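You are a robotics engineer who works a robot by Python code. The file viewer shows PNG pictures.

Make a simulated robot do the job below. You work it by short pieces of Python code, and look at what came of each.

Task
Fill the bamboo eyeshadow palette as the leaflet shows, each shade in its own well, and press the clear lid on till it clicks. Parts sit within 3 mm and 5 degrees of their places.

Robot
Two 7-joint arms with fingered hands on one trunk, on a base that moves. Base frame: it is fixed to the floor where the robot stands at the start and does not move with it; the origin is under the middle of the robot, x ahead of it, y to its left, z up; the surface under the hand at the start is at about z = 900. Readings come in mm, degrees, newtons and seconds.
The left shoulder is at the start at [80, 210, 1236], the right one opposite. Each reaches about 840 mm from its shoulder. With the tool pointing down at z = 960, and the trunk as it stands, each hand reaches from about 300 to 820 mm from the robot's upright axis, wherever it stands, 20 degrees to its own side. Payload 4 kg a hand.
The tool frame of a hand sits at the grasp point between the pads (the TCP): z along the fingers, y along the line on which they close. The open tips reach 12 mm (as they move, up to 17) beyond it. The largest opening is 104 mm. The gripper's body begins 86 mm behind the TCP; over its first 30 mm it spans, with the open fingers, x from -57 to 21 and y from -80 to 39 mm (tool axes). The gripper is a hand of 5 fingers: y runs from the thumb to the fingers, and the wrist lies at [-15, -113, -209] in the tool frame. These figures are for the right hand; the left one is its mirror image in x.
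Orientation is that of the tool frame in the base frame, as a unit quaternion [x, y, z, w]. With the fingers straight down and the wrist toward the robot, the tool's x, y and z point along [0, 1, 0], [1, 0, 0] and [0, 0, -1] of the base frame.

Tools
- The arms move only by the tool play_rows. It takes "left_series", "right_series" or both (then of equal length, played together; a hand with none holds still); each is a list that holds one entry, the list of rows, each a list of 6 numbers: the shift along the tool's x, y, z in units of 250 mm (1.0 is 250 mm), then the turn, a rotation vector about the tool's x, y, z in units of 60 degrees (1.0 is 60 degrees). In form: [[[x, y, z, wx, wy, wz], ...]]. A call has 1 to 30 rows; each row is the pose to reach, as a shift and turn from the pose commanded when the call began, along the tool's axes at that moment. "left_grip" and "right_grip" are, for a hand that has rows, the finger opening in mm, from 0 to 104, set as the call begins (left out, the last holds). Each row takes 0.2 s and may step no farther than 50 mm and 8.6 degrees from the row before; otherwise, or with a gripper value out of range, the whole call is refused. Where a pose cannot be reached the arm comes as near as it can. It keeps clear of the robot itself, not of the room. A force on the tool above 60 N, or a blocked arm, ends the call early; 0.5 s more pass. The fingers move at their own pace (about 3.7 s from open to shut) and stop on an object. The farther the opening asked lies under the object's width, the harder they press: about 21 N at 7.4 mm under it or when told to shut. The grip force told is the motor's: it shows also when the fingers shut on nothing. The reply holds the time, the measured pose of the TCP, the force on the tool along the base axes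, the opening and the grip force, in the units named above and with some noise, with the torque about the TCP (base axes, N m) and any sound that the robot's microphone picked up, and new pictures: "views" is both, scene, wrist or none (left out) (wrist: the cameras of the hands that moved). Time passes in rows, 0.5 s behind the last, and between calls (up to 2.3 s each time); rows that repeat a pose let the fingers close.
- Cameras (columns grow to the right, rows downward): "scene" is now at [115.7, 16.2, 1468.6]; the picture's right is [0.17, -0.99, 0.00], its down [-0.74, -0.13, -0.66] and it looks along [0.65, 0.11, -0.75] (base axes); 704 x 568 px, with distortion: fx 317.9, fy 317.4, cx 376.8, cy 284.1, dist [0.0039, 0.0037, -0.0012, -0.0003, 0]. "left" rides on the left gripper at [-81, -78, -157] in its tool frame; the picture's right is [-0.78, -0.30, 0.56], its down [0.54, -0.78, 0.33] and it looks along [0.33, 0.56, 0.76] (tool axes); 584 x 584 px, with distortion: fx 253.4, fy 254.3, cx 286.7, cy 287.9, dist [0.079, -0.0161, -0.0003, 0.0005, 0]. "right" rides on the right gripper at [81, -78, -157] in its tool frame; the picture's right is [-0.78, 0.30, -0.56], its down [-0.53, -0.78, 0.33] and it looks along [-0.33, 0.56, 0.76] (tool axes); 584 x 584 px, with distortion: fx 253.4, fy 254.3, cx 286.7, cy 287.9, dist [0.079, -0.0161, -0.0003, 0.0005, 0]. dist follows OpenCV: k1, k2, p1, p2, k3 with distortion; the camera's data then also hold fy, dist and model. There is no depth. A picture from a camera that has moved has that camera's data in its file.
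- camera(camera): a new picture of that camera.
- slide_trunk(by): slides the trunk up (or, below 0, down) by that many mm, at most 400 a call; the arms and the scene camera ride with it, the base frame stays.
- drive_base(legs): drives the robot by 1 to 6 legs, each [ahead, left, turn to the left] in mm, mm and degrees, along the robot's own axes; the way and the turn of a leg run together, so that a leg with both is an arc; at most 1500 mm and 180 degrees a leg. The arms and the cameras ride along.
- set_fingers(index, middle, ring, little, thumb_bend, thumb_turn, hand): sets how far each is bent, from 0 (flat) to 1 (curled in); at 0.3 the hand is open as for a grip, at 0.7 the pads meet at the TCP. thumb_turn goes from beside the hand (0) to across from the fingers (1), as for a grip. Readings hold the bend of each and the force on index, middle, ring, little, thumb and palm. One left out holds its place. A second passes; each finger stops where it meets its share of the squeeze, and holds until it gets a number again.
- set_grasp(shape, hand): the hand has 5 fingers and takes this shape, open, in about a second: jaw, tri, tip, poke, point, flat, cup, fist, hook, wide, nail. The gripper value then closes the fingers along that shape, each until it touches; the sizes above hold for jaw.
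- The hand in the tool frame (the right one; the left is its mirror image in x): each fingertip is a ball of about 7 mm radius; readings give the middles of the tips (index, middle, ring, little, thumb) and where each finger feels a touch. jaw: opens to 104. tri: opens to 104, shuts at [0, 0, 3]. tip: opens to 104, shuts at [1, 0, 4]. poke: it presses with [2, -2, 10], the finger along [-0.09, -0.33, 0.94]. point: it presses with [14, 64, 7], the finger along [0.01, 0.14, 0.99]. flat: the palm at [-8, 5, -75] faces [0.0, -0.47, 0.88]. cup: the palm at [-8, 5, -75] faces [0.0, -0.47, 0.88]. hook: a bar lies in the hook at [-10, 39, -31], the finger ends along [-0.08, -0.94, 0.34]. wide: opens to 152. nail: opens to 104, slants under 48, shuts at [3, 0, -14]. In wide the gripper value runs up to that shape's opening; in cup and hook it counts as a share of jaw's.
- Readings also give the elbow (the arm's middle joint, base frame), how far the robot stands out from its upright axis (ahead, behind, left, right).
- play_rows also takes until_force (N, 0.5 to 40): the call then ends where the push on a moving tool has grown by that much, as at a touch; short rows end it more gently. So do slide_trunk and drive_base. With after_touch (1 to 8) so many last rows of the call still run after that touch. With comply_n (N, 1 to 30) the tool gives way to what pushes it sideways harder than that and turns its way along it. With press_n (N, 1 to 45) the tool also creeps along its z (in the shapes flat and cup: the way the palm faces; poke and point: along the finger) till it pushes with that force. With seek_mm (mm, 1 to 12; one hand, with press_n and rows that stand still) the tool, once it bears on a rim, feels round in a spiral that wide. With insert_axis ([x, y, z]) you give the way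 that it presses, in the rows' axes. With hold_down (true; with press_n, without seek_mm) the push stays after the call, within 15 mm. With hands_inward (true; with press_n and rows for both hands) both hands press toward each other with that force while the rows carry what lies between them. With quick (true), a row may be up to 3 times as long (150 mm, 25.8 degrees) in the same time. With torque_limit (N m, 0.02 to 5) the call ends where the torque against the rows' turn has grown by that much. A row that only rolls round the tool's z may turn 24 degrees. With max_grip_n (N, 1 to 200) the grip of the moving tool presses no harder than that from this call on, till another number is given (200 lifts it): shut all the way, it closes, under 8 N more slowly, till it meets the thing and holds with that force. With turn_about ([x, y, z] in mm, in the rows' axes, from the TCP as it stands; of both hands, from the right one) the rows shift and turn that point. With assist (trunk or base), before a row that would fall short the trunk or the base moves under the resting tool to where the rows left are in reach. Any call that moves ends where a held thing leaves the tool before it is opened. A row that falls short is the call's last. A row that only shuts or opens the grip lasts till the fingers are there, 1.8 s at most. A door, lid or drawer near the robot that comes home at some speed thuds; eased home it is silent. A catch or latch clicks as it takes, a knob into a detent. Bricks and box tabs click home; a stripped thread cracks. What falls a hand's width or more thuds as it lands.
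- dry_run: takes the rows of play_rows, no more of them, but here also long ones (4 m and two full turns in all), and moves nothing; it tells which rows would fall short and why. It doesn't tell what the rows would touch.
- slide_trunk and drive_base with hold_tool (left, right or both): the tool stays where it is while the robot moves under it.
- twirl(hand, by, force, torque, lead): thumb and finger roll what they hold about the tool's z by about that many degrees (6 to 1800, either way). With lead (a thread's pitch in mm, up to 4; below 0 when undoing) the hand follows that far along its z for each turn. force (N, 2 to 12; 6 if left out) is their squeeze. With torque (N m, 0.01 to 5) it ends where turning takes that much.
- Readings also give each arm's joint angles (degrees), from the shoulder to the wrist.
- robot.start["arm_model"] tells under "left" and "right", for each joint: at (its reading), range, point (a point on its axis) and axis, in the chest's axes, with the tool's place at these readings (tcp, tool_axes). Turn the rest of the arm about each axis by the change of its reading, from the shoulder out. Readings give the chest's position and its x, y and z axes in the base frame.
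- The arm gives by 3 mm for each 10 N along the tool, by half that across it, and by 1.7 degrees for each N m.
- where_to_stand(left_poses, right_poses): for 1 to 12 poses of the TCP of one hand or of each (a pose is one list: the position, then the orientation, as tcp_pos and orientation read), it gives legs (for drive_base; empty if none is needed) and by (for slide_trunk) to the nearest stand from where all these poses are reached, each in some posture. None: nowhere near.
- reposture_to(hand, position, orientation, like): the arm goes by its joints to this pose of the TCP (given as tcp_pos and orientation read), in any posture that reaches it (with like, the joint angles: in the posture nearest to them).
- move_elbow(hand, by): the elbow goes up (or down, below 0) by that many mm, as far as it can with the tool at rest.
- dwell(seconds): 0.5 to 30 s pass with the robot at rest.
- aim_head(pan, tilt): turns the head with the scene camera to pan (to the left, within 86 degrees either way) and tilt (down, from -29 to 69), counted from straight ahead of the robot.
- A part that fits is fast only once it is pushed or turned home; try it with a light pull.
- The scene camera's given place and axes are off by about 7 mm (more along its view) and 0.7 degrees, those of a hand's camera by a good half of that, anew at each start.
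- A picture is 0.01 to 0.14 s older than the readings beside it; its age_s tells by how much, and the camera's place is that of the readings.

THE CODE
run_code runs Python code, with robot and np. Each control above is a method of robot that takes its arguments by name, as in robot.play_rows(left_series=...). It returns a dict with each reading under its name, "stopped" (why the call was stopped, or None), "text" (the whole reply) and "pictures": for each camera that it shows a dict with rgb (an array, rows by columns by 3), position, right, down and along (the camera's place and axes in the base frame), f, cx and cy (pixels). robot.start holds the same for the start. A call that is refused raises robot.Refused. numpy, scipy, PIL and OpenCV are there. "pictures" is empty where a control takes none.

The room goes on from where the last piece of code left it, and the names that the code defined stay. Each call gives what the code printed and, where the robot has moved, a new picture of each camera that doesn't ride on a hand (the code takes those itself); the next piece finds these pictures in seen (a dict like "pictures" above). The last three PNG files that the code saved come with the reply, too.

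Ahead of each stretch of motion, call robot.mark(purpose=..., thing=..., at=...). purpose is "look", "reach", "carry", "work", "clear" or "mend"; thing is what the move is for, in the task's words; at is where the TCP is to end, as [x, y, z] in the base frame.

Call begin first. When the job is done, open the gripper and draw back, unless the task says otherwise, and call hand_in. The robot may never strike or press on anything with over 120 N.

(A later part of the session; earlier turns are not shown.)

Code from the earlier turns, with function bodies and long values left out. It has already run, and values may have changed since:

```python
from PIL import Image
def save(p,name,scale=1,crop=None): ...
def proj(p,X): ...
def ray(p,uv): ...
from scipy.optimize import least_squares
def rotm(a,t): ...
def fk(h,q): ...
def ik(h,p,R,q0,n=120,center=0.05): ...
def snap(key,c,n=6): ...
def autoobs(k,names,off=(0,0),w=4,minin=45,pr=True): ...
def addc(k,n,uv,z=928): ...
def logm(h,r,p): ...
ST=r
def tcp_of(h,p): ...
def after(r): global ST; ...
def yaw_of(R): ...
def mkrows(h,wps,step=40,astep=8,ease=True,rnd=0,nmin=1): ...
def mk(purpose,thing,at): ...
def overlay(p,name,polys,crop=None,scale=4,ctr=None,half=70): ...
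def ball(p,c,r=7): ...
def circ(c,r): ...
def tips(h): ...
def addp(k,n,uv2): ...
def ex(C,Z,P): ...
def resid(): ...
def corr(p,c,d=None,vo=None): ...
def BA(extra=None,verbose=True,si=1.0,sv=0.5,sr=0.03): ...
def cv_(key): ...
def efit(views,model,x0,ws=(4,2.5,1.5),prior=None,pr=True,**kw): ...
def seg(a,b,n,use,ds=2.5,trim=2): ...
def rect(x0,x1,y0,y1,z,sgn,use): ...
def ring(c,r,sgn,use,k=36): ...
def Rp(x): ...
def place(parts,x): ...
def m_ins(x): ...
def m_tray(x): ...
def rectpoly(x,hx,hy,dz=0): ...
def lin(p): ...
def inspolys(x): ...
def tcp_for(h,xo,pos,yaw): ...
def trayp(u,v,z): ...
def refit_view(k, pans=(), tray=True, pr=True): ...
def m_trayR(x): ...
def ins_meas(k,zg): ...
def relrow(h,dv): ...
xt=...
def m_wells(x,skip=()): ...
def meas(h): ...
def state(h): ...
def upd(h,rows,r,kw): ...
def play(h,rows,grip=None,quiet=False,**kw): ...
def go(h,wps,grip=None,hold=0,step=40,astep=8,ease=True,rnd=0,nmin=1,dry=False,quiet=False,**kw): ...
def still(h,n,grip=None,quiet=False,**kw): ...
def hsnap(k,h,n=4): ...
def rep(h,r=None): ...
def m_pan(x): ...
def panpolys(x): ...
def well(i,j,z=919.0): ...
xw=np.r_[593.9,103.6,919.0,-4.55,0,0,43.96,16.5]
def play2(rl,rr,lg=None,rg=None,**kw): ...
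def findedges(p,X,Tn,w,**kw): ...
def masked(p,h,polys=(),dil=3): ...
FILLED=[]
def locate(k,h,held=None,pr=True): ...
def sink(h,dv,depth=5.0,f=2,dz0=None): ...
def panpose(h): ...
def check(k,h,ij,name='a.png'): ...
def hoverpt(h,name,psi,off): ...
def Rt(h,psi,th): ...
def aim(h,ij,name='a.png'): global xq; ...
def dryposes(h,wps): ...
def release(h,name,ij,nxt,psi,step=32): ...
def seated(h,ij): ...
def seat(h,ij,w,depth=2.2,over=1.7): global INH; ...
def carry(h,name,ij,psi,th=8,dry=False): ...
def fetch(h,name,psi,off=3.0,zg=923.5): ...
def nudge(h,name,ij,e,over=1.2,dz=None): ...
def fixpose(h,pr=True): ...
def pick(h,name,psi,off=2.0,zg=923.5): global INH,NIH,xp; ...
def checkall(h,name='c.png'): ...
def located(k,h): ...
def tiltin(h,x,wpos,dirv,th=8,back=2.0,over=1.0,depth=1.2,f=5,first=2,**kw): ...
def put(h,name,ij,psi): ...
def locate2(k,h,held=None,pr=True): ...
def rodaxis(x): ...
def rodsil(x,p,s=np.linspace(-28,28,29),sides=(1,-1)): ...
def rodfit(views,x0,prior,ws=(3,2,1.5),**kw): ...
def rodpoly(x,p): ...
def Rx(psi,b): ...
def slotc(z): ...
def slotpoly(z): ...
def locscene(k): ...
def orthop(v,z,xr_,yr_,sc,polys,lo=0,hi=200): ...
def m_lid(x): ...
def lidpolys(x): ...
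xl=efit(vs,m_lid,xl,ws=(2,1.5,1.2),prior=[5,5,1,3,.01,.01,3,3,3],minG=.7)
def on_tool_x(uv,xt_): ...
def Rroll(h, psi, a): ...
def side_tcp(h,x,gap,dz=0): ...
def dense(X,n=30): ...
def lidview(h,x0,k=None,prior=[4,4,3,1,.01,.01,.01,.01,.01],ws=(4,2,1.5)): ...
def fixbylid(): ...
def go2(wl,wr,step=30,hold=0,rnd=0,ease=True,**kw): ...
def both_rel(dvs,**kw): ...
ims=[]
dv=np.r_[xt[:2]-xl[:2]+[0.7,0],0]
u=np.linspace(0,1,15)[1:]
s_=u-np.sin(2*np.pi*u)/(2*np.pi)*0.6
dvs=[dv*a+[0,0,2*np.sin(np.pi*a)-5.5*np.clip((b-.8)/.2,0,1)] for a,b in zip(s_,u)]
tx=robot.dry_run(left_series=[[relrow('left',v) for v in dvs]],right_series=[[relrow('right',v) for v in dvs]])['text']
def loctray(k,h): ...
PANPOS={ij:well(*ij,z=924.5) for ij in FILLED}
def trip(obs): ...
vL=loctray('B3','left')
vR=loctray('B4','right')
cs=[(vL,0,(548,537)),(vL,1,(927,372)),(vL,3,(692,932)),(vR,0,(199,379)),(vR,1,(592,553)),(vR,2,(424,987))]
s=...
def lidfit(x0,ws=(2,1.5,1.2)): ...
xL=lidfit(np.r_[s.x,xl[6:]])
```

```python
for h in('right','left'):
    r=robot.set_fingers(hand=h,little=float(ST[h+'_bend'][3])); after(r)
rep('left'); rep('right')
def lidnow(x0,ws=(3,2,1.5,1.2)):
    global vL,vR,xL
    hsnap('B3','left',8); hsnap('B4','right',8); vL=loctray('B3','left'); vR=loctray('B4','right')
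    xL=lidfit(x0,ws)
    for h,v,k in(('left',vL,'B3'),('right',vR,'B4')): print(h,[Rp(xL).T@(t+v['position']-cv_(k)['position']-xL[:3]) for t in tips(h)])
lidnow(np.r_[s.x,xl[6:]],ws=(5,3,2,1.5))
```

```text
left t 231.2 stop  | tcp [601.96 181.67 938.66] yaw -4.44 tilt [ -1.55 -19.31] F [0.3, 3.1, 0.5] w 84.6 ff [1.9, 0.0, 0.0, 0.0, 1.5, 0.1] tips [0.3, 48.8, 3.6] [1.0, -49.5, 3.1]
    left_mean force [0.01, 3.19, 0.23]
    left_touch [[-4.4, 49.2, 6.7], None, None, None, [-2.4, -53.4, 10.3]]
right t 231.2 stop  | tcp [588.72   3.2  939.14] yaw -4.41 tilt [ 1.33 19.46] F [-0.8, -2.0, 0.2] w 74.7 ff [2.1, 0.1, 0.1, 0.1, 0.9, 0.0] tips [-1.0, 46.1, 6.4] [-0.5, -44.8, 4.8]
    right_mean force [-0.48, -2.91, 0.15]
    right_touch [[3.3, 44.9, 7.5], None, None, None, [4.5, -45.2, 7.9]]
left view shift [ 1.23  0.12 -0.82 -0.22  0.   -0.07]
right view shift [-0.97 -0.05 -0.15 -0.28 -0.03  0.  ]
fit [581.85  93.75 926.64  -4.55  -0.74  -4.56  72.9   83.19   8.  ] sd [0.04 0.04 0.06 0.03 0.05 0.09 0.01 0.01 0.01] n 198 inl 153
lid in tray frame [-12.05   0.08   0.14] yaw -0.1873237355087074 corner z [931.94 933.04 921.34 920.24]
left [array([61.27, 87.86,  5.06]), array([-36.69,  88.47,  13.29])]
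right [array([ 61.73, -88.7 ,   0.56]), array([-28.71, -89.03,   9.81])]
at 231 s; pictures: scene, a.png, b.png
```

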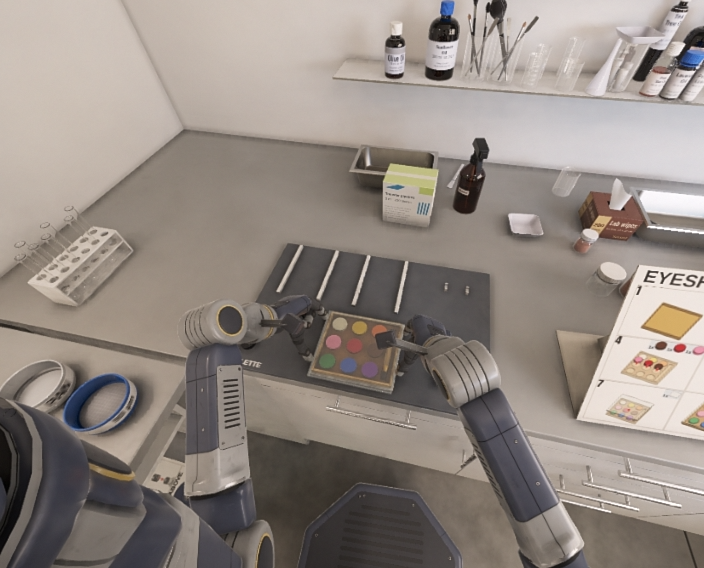

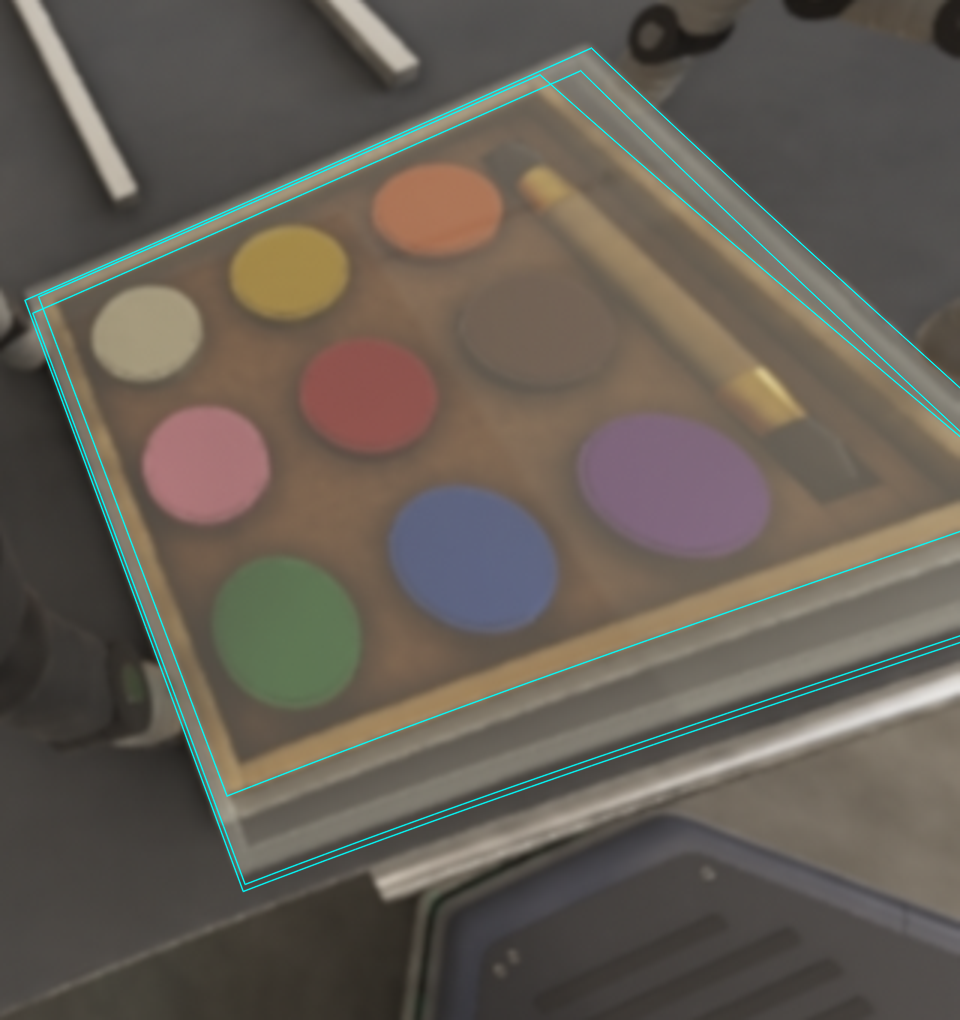

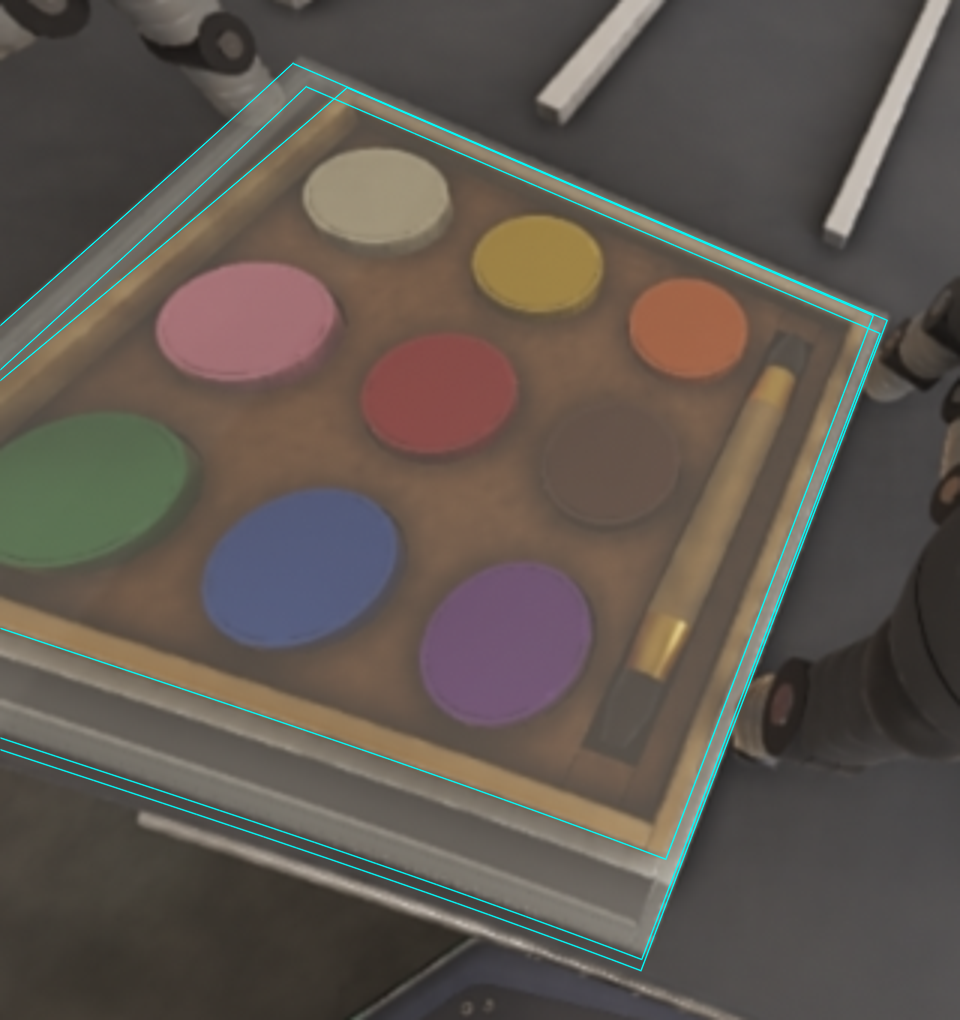

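```python
ex_=Rp(xt)[:,0]
r=both_rel([ex_*a+[0,0,-2.5*a/11.3] for a in (2.5,5.5,8,10,11.3,11.3)])
x0=np.r_[xt[:2],925.6,xt[3],-0.5,-3.6,xl[6:]]
lidnow(x0)
```

```text
left t 232.5 stop  | tcp [612.91 180.81 935.84] yaw -4.52 tilt [ -1.75 -19.37] F [-0.8, 3.7, 0.6] w 86.7 ff [1.7, 0.0, 0.0, 0.0, 2.0, 0.0] tips [0.9, 50.1, 4.3] [0.7, -52.3, 2.8]
    left_touch [[-4.1, 50.0, 6.1], None, None, None, [-5.9, -51.8, 7.1]]
    meas-pred [-1.07 -0.02 -1.06]
right t 232.5 stop  | tcp [599.75   2.5  936.68] yaw -4.22 tilt [ 1.2  19.61] F [-0.6, -3.7, 0.5] w 74.7 ff [1.8, 0.0, 0.0, 0.0, 1.8, 0.0] tips [-1.3, 43.3, 5.8] [-0.6, -46.5, 5.1]
    right_touch [[4.3, 44.9, 7.2], None, None, None, [5.9, -45.7, 7.8]]
    meas-pred [-0.77  0.52  0.13]
left view shift [ 1.39 -0.95 -0.17 -0.26 -0.06 -0.05]
right view shift [-1.11  0.1  -0.28 -0.4  -0.07  0.04]
fit [594.11  92.64 925.76  -3.99  -0.51  -0.91  72.9   83.2    8.  ] sd [0.03 0.03 0.06 0.03 0.05 0.09 0.01 0.01 0.01] n 202 inl 184
lid in tray frame [ 0.27 -0.09 -0.74] yaw 0.37017237948650905 corner z [926.32 927.6  925.19 923.91]
left [array([61.26, 88.51,  5.49]), array([-41.08,  89.75,   9.08])]
right [array([ 56.8 , -89.63,   3.35]), array([-32.96, -88.86,   6.14])]
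at 233 s; pictures: scene, a.png, b.png
```

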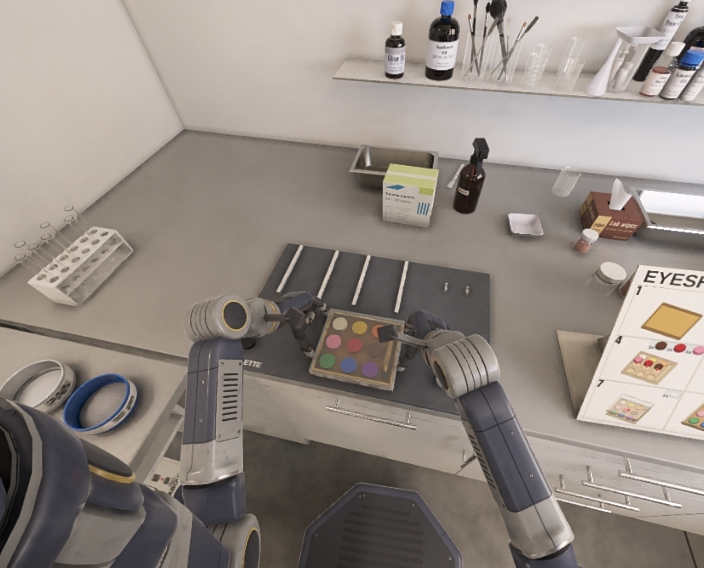

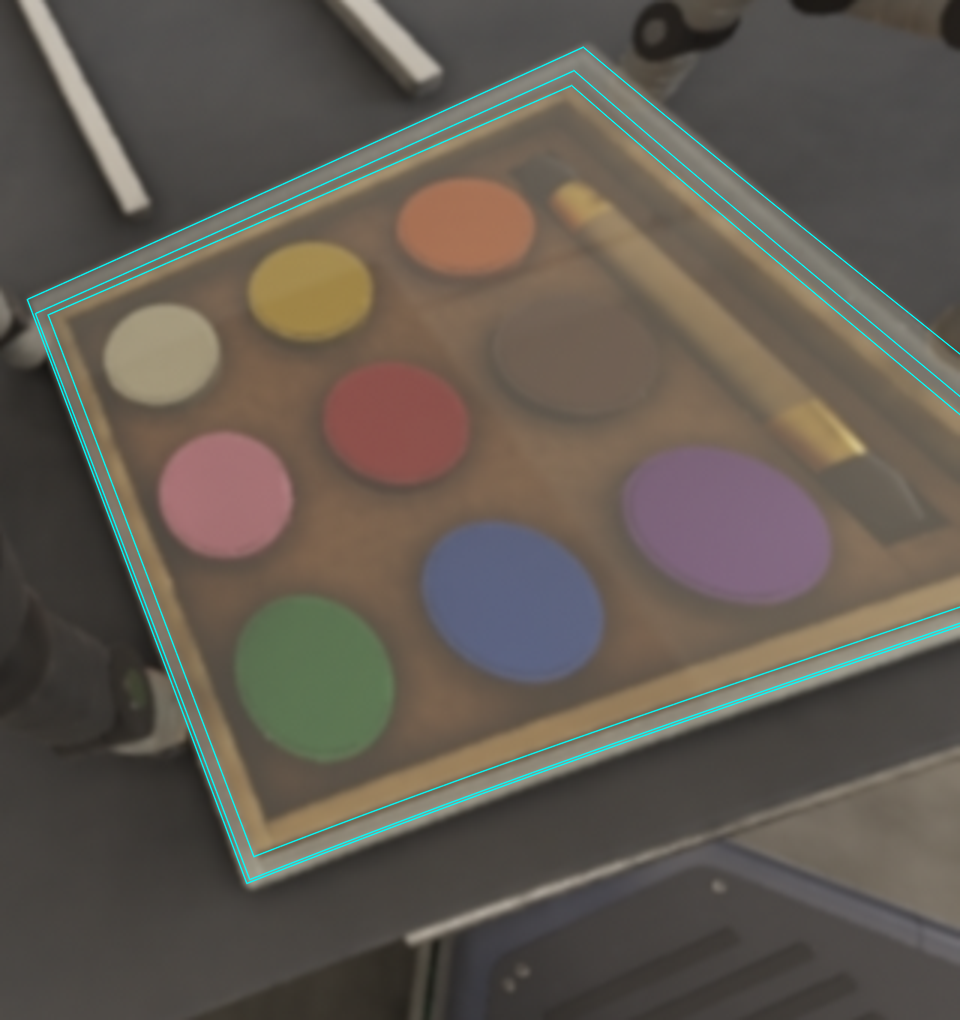

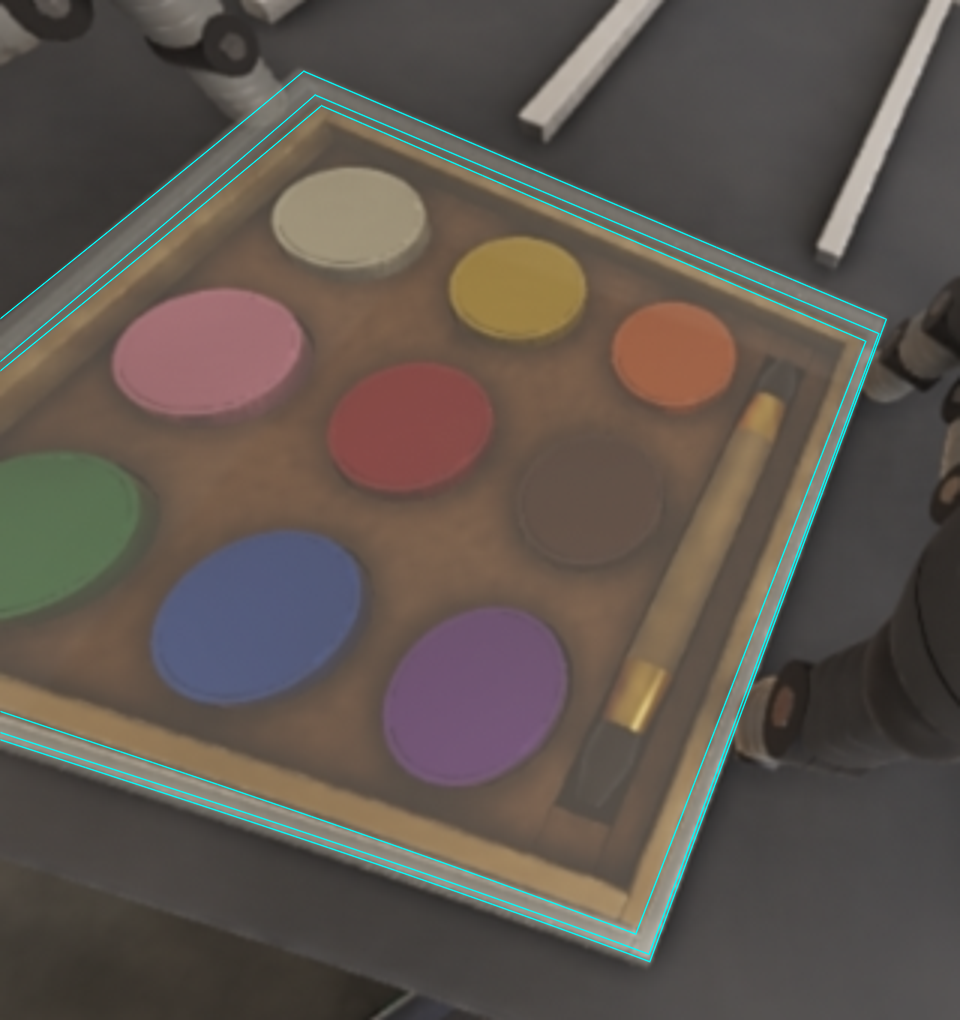

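```python
r=both_rel([[0,0,-a] for a in (1.3,2.6,3.9,5.2,6.5)],until_force=2.5)
print(r['stopped'],[l for l in r['text'].split('\n') if 'sound' in l or 'click' in l])
x0=np.r_[xt[:2],923.5,xt[3],0,0,xl[6:]]
lidnow(x0)
```

```text
left t 234.0 stop  | tcp [613.01 181.23 929.54] yaw -4.49 tilt [ -1.66 -19.3 ] F [-0.8, 3.8, 1.7] w 87.7 ff [1.7, 0.1, 0.0, 0.1, 1.8, 0.0] tips [0.9, 50.1, 4.3] [0.7, -52.3, 2.8]
    left_touch [[-4.6, 50.0, 5.8], None, None, None, [-5.4, -52.4, 4.9]]
    meas-pred [0.33 1.4  0.68]
right t 234.0 stop  | tcp [599.9    2.42 930.69] yaw -4.31 tilt [ 1.26 19.59] F [-0.8, -2.6, 1.4] w 74.7 ff [1.7, 0.1, 0.0, 0.1, 1.8, 0.0] tips [-1.3, 43.3, 5.8] [-1.1, -44.9, 5.3]
    right_touch [[4.8, 43.5, 6.3], None, None, None, [5.5, -44.7, 7.1]]
    meas-pred [ 0.48 -0.27  1.71]
None []
left view shift [ 0.85 -0.3  -1.04 -0.34  0.   -0.09]
right view shift [-1.43  0.05 -0.12 -0.31 -0.03  0.06]
fit [593.74  92.73 923.27  -4.18  -0.13  -0.1   72.91  83.19   8.  ] sd [0.03 0.03 0.05 0.03 0.04 0.08 0.01 0.01 0.01] n 216 inl 192
lid in tray frame [-0.11 -0.03 -3.23] yaw 0.18296818919668656 corner z [923.23 923.59 923.31 922.95]
left [array([61.95, 88.65,  3.  ]), array([-40.44,  89.53,   4.95])]
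right [array([ 57.69, -89.32,   1.06]), array([-30.5 , -89.1 ,   2.13])]
at 234 s; pictures: scene, a.png, b.png
```

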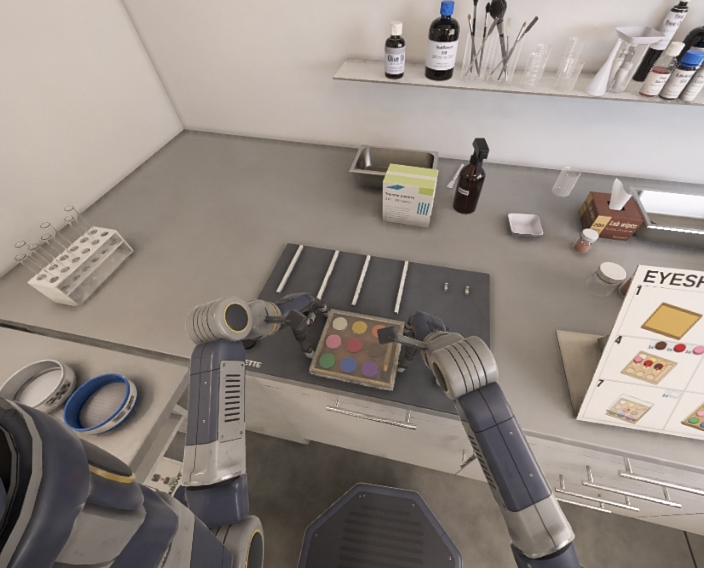

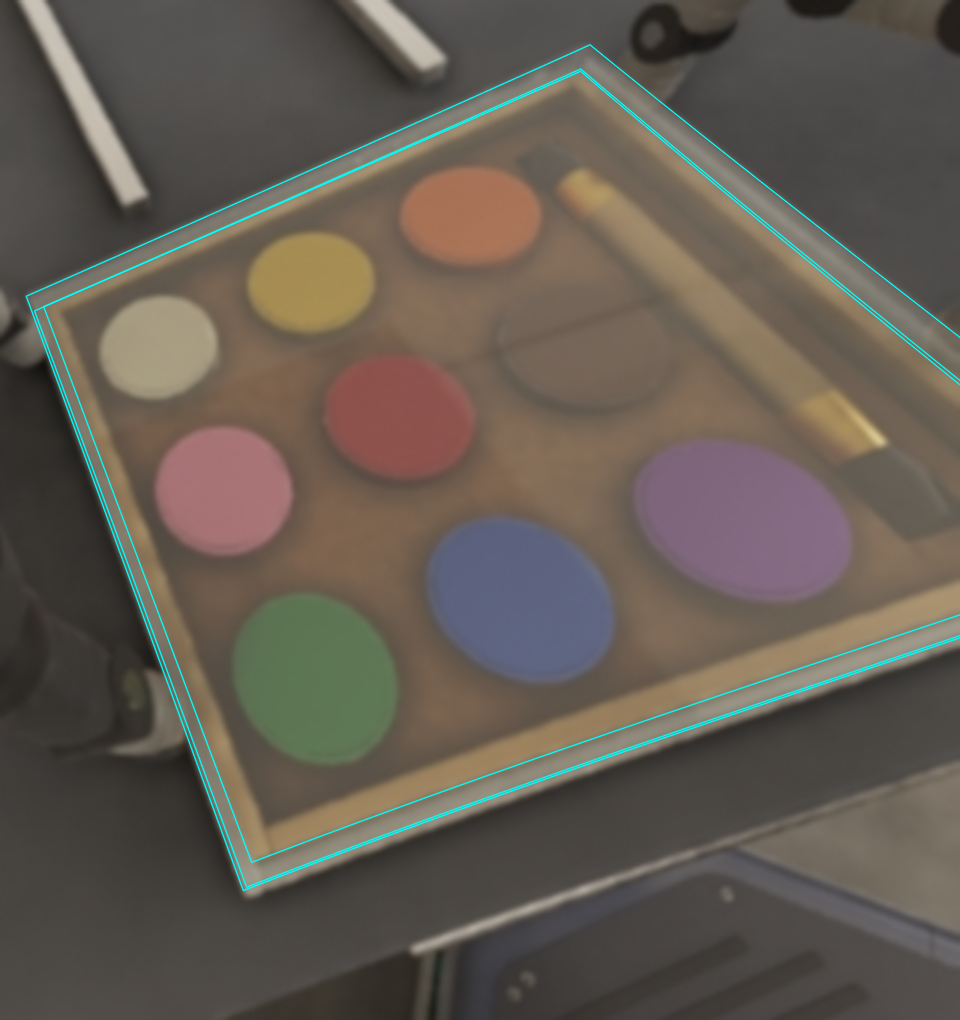

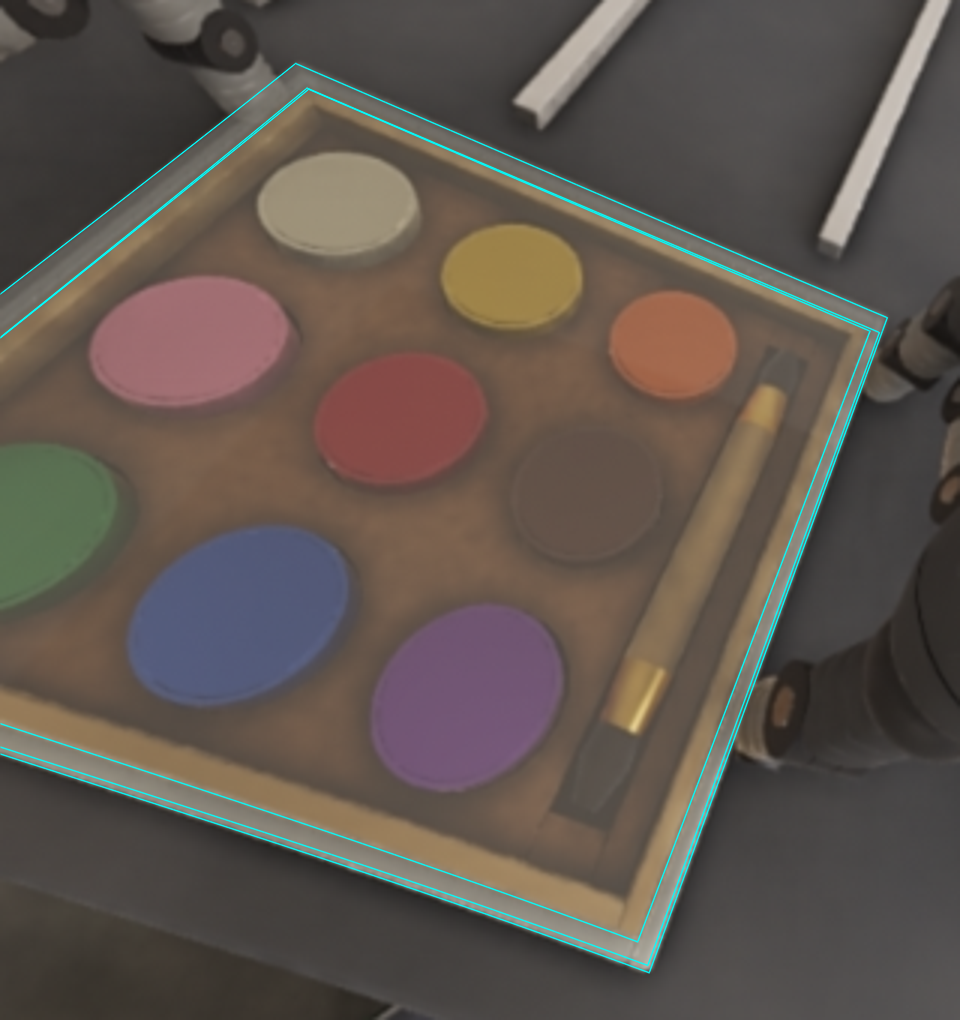

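```python
ey=Rp(xt)[:,1]
def both_mir(seq,**kw): # (outward, ahead, up)
    return play2([relrow('left',ey*o+ex_*a+[0,0,z]) for o,a,z in seq],[relrow('right',-ey*o+ex_*a+[0,0,z]) for o,a,z in seq],**kw)
def snd(r): print(r['stopped'],[l for l in r['text'].split('\n') if any(s in l.lower() for s in('sound','click','hear','micro'))])
mk("work","clear lid",state('right')[0]+ey*14-ex_*12+[0,0,12])
r=both_mir([(5,0,0),(9,-1,4),(8,-4,15),(0,-8,23),(-10,-11,23),(-14,-12,20)])
print([[Rp(xL).T@(t-xL[:3]) for t in tips(h)] for h in('left','right')])
r=both_mir([(0,0,-1.3*i) for i in range(1,17)],until_force=14); snd(r)
lidnow(np.r_[xt[:2],922,xt[3],0,0,xl[6:]])
```

```text
left t 234.8 stop stopped in row 3 (left hand): the held thing left the tool; the comman | tcp [610.01 189.11 942.54] yaw -4.52 tilt [ -1.57 -19.37] F [0.5, 0.3, 0.6] w 87.8 ff [0.0, 0.0, 0.0, 0.1, 0.1, 0.0] tips [-0.2, 50.8, 4.2] [-0.3, -52.0, 3.9]
    heard snap
    meas-pred [-0.49 -1.77 -0.32]
right t 234.8 stop stopped in row 3 (left hand): the held thing left the tool; the comman | tcp [596.27  -5.52 941.77] yaw -4.25 tilt [ 1.38 19.56] F [0.4, 0.5, 0.2] w 74.7 ff [0.1, 0.1, 0.1, 0.0, 0.0, 0.1] tips [0.5, 45.8, 5.4] [0.8, -43.9, 5.2]
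    heard snap
    meas-pred [-0.21  0.56 -0.13]
[[array([60.03, 95.36, 15.44]), array([-42.77,  95.98,  16.04])], [array([ 55.5 , -95.57,  13.21]), array([-34.19, -95.25,  13.8 ])]]
left t 238.8 stop  | tcp [609.66 189.26 921.32] yaw -4.63 tilt [ -1.68 -19.36] F [-0.3, -0.9, 0.5] w 87.9 ff [0.1, 0.1, 0.0, 0.0, 0.3, 0.0] tips [-0.2, 50.8, 4.2] [-0.7, -51.5, 3.3]
    left_touch [None, None, None, None, [4.8, -57.2, 10.0]]
    meas-pred [-1.16  0.51 -1.41]
right t 238.8 stop  | tcp [595.83  -5.55 921.31] yaw -4.19 tilt [ 1.2  19.61] F [1.1, -1.4, 3.6] w 74.2 ff [0.4, 0.0, 0.0, 0.0, 2.9, 0.0] tips [0.5, 45.8, 5.4] [0.8, -43.9, 5.2]
    right_touch [[-5.1, 49.7, 10.8], None, None, None, [-5.3, -51.2, 10.8]]
    meas-pred [-1.45 -0.09  1.16]
None []
left view shift [ 0.55  0.56 -0.06 -0.38  0.03 -0.13]
right view shift [-0.69 -0.35 -1.46 -0.32 -0.05  0.07]
fit [593.43  92.66 923.22  -4.2   -0.24  -0.81  72.91  83.21   8.  ] sd [0.03 0.04 0.07 0.03 0.04 0.1  0.01 0.01 0.01] n 207 inl 164
lid in tray frame [-0.42 -0.12 -3.28] yaw 0.15631642775544474 corner z [924.01 924.53 922.42 921.9 ]
left [array([59.28, 94.63, -6.28]), array([-42.99,  95.22,  -3.57])]
right [array([ 56.26, -95.53,  -6.8 ]), array([-33.42, -95.33,  -4.82])]
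at 239 s; pictures: scene, a.png, b.png
```

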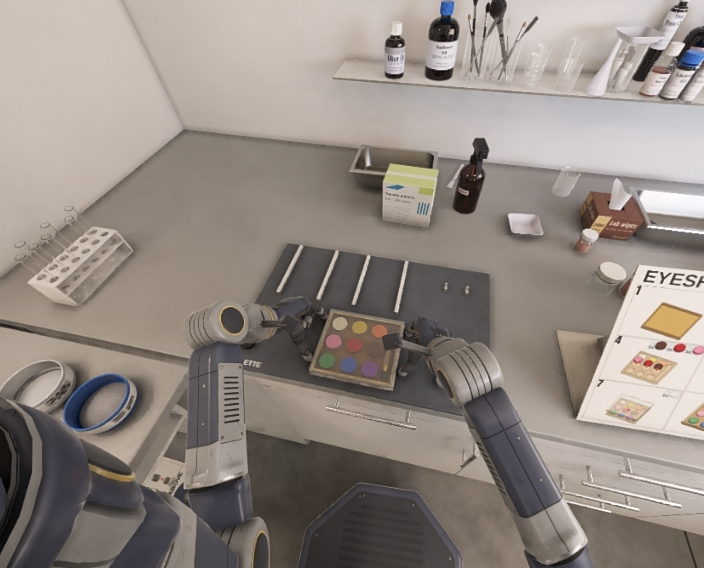

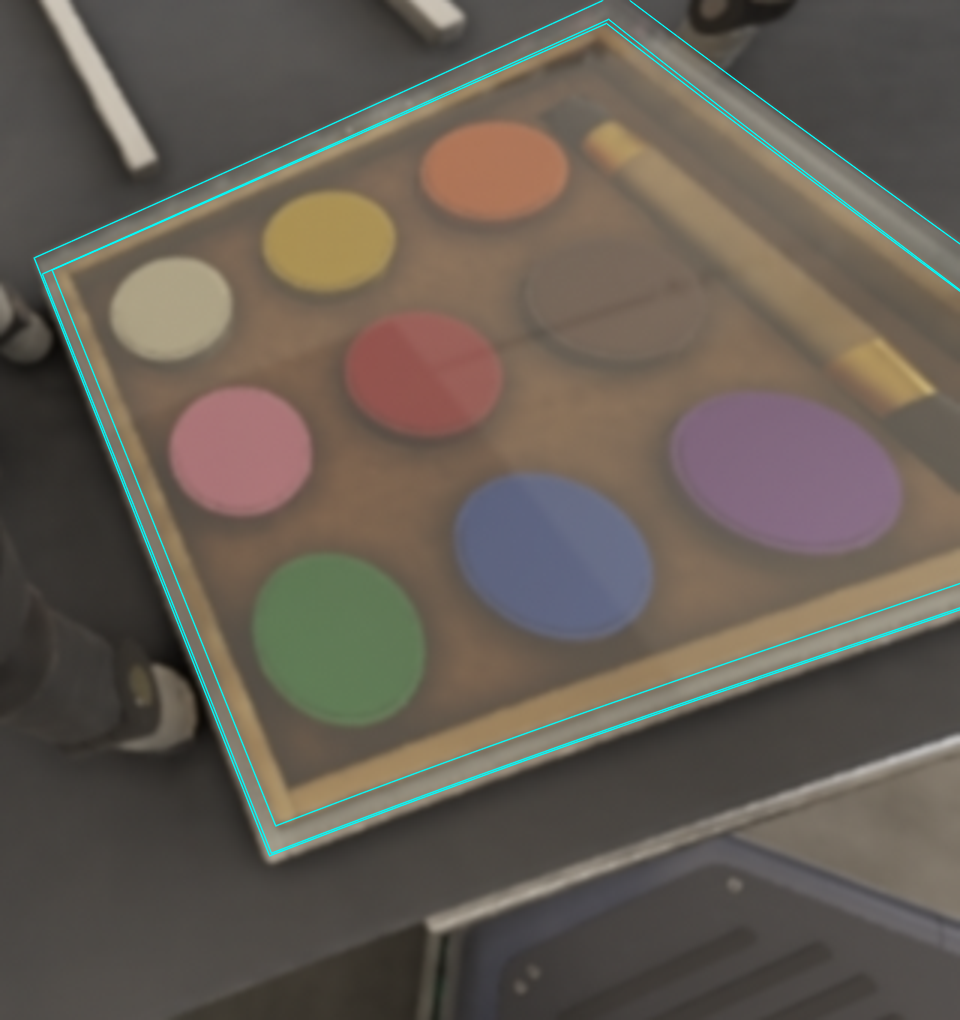

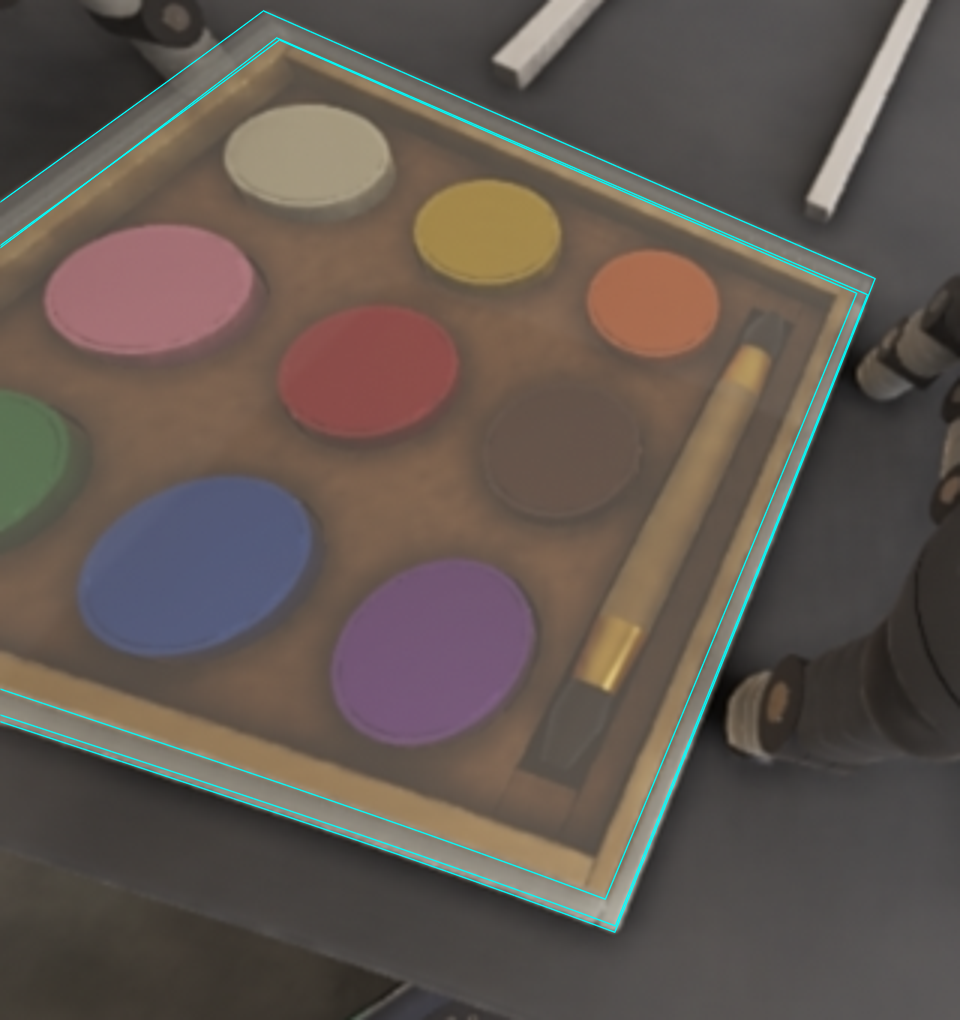

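```python
import inspect
from PIL import Image
for c,n in (('scene','s.png'),('left','a.png'),('right','b.png')):
    p=robot.camera(camera=c)['pictures'][c]
    im=Image.fromarray(p['rgb']); im=im.resize((im.width*2,im.height*2),Image.LANCZOS); im.save(n)
print(tips('left'),tips('right'))
```

```text
[array([660.16, 183.56, 917.33]), array([558.18, 191.65, 918.56])] [array([641.66,  -6.58, 916.21]), array([552.21,   0.19, 916.9 ])]
at 239 s; pictures: s.png, a.png, b.png
```

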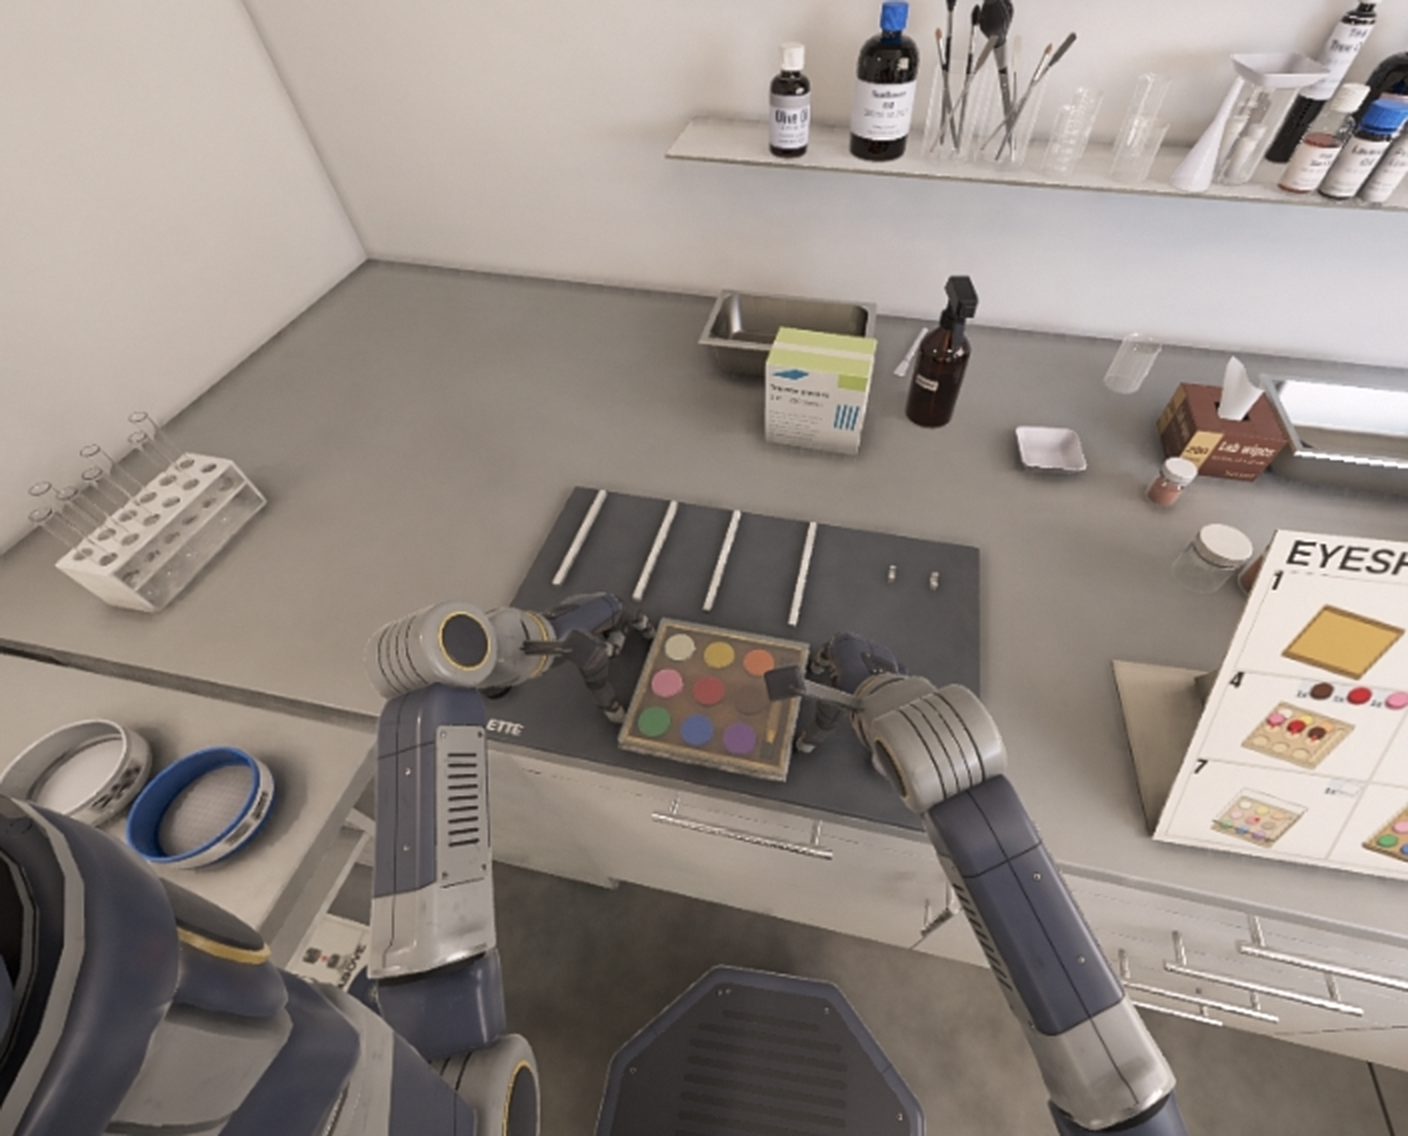

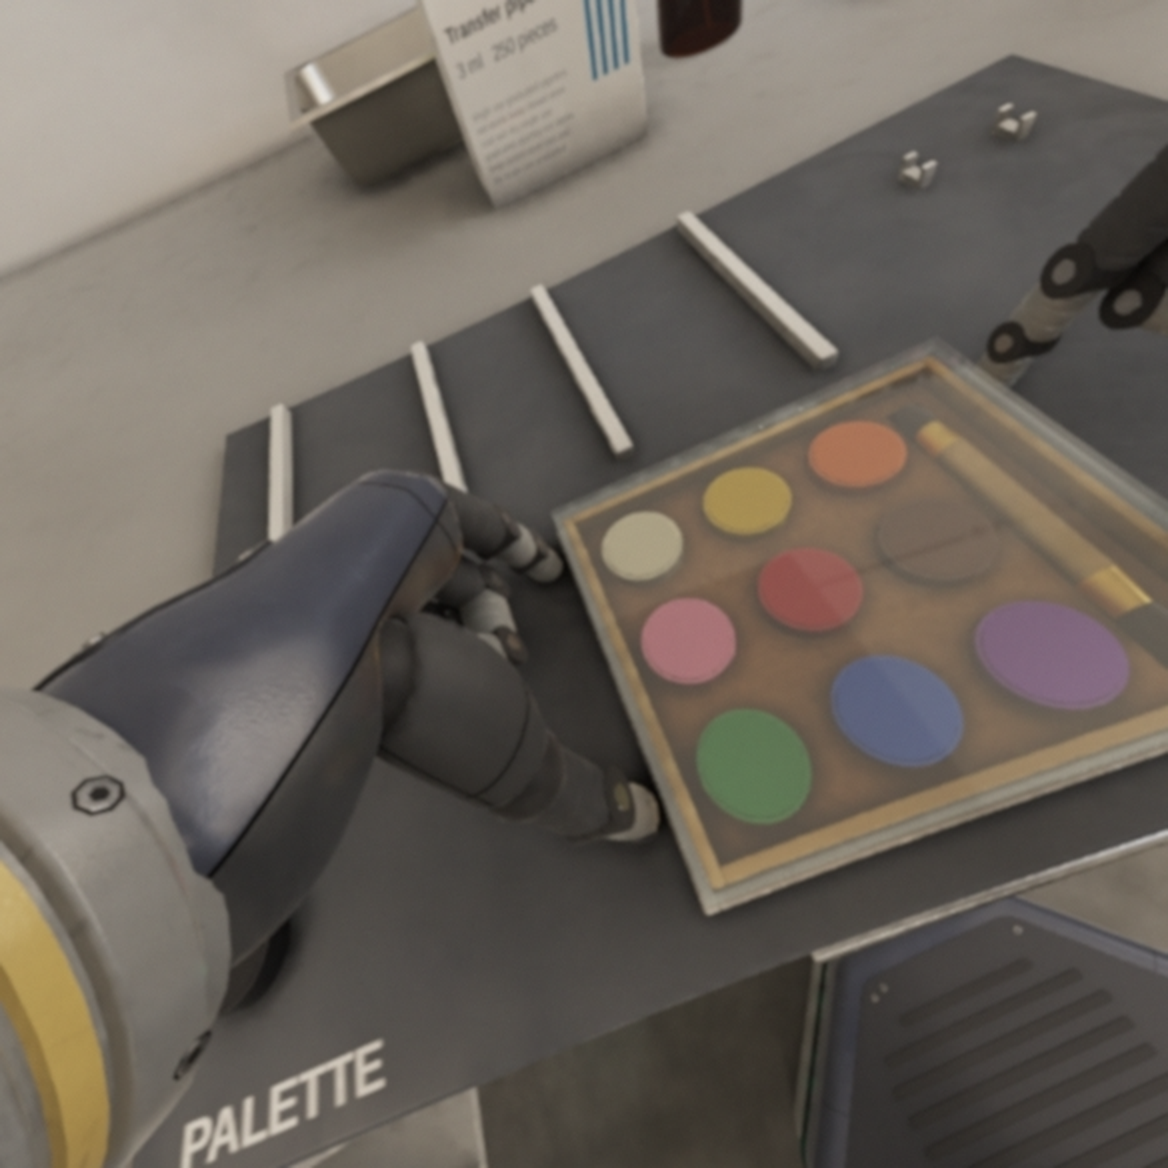

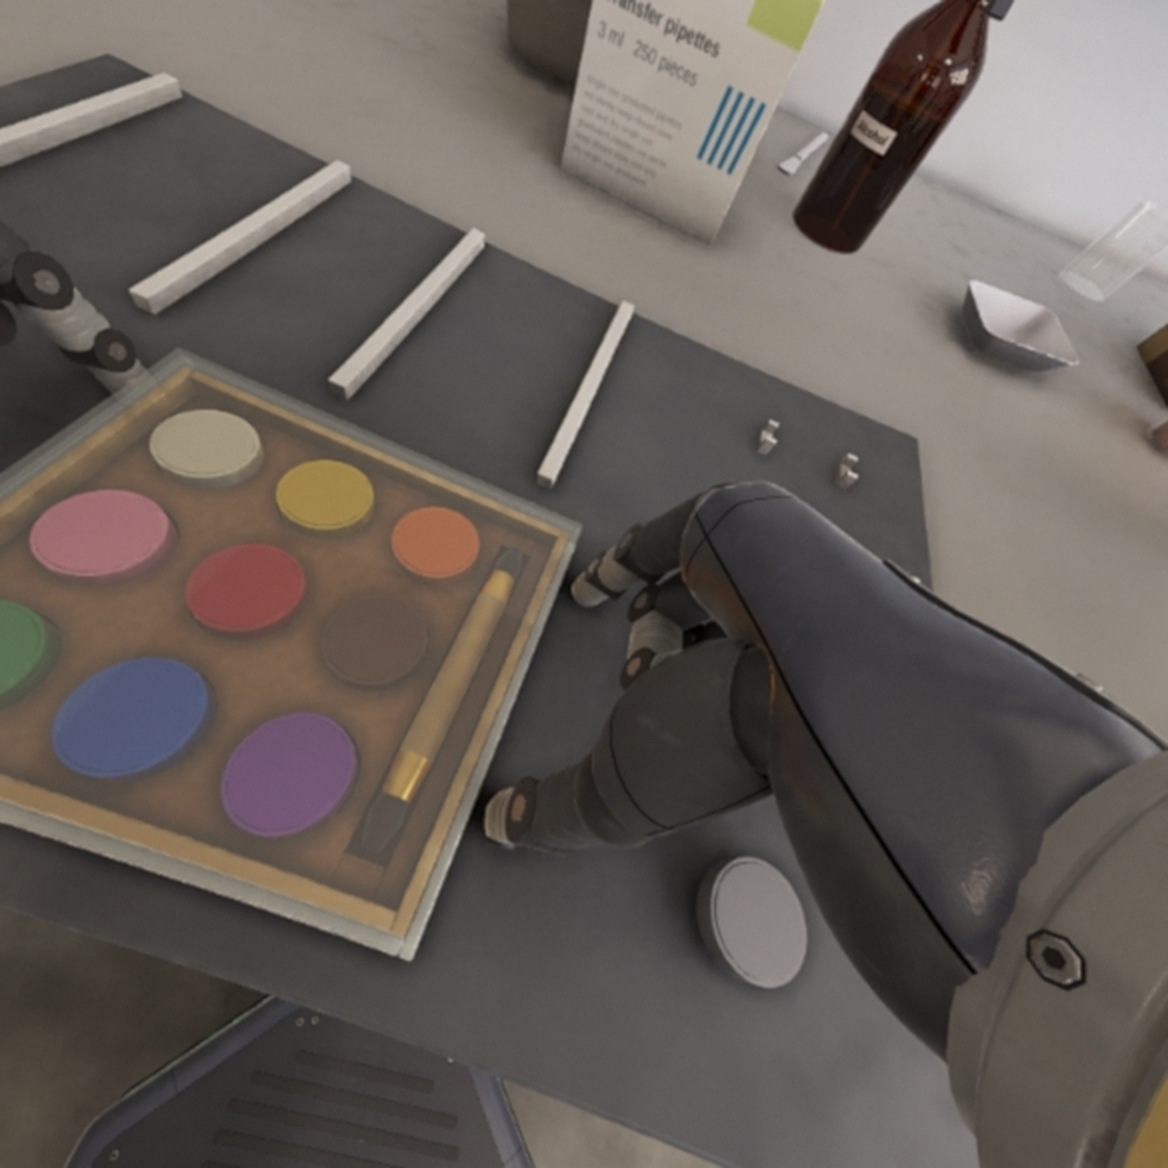

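```python
pl,_=state('left')
mk('reach','clear lid',pl-ey*23-ex_*10+[0,0,28])
r=both_mir([(0,0,9),(0,-3,22),(-6,-7,31),(-17,-9,31),(-23,-10,28)])
snd(r)
for h in ('left','right'): print(h,[Rp(xt).T@(t-xt[:3]) for t in tips(h)])
lidnow(np.r_[xt[:2],xL[2],xt[3],0,0,xl[6:]])
```

```text
left t 239.7 stop stopped in row 3 (right hand): the held thing left the tool; the comma | tcp [605.49 188.52 944.43] yaw -4.64 tilt [ -1.6  -19.34] F [0.6, -0.4, 0.1] w 87.9 ff [0.0, 0.0, 0.0, 0.0, 0.0, 0.1] tips [-0.2, 50.8, 4.2] [-0.7, -51.5, 3.3]
    meas-pred [-1.64 -0.29 -0.95]
right t 239.7 stop stopped in row 3 (right hand): the held thing left the tool; the comma | tcp [591.89  -3.45 945.98] yaw -4.18 tilt [ 1.34 19.58] F [0.5, 0.4, -0.2] w 74.2 ff [0.1, 0.0, 0.1, 0.1, 0.0, 0.0] tips [0.5, 45.8, 5.4] [0.8, -43.9, 5.2]
    meas-pred [0.3  0.09 0.09]
stopped in row 3 (right hand): the held thing left the tool; the commanded pose is now the measured one []
left [array([55.11, 94.52, 14.02]), array([-47.19,  94.85,  15.09])]
right [array([ 51.15, -93.6 ,  14.5 ]), array([-38.55, -93.68,  14.94])]
left view shift [ 1.15  1.42 -0.68 -0.33  0.03 -0.11]
right view shift [-0.29 -0.98 -0.68 -0.11  0.06  0.06]
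fit [594.22  92.71 923.38  -4.19   0.09   0.43  72.89  83.21   8.  ] sd [0.03 0.03 0.05 0.03 0.04 0.07 0.01 0.01 0.01] n 242 inl 234
lid in tray frame [ 0.37 -0.02 -3.12] yaw 0.17501932844817158 corner z [922.91 922.73 923.85 924.03]
left [array([53.88, 92.59, 18.24]), array([-48.42,  93.23,  18.53])]
right [array([ 50.49, -92.64,  18.8 ]), array([-39.21, -92.44,  18.55])]
at 240 s; pictures: scene, a.png, b.png
```

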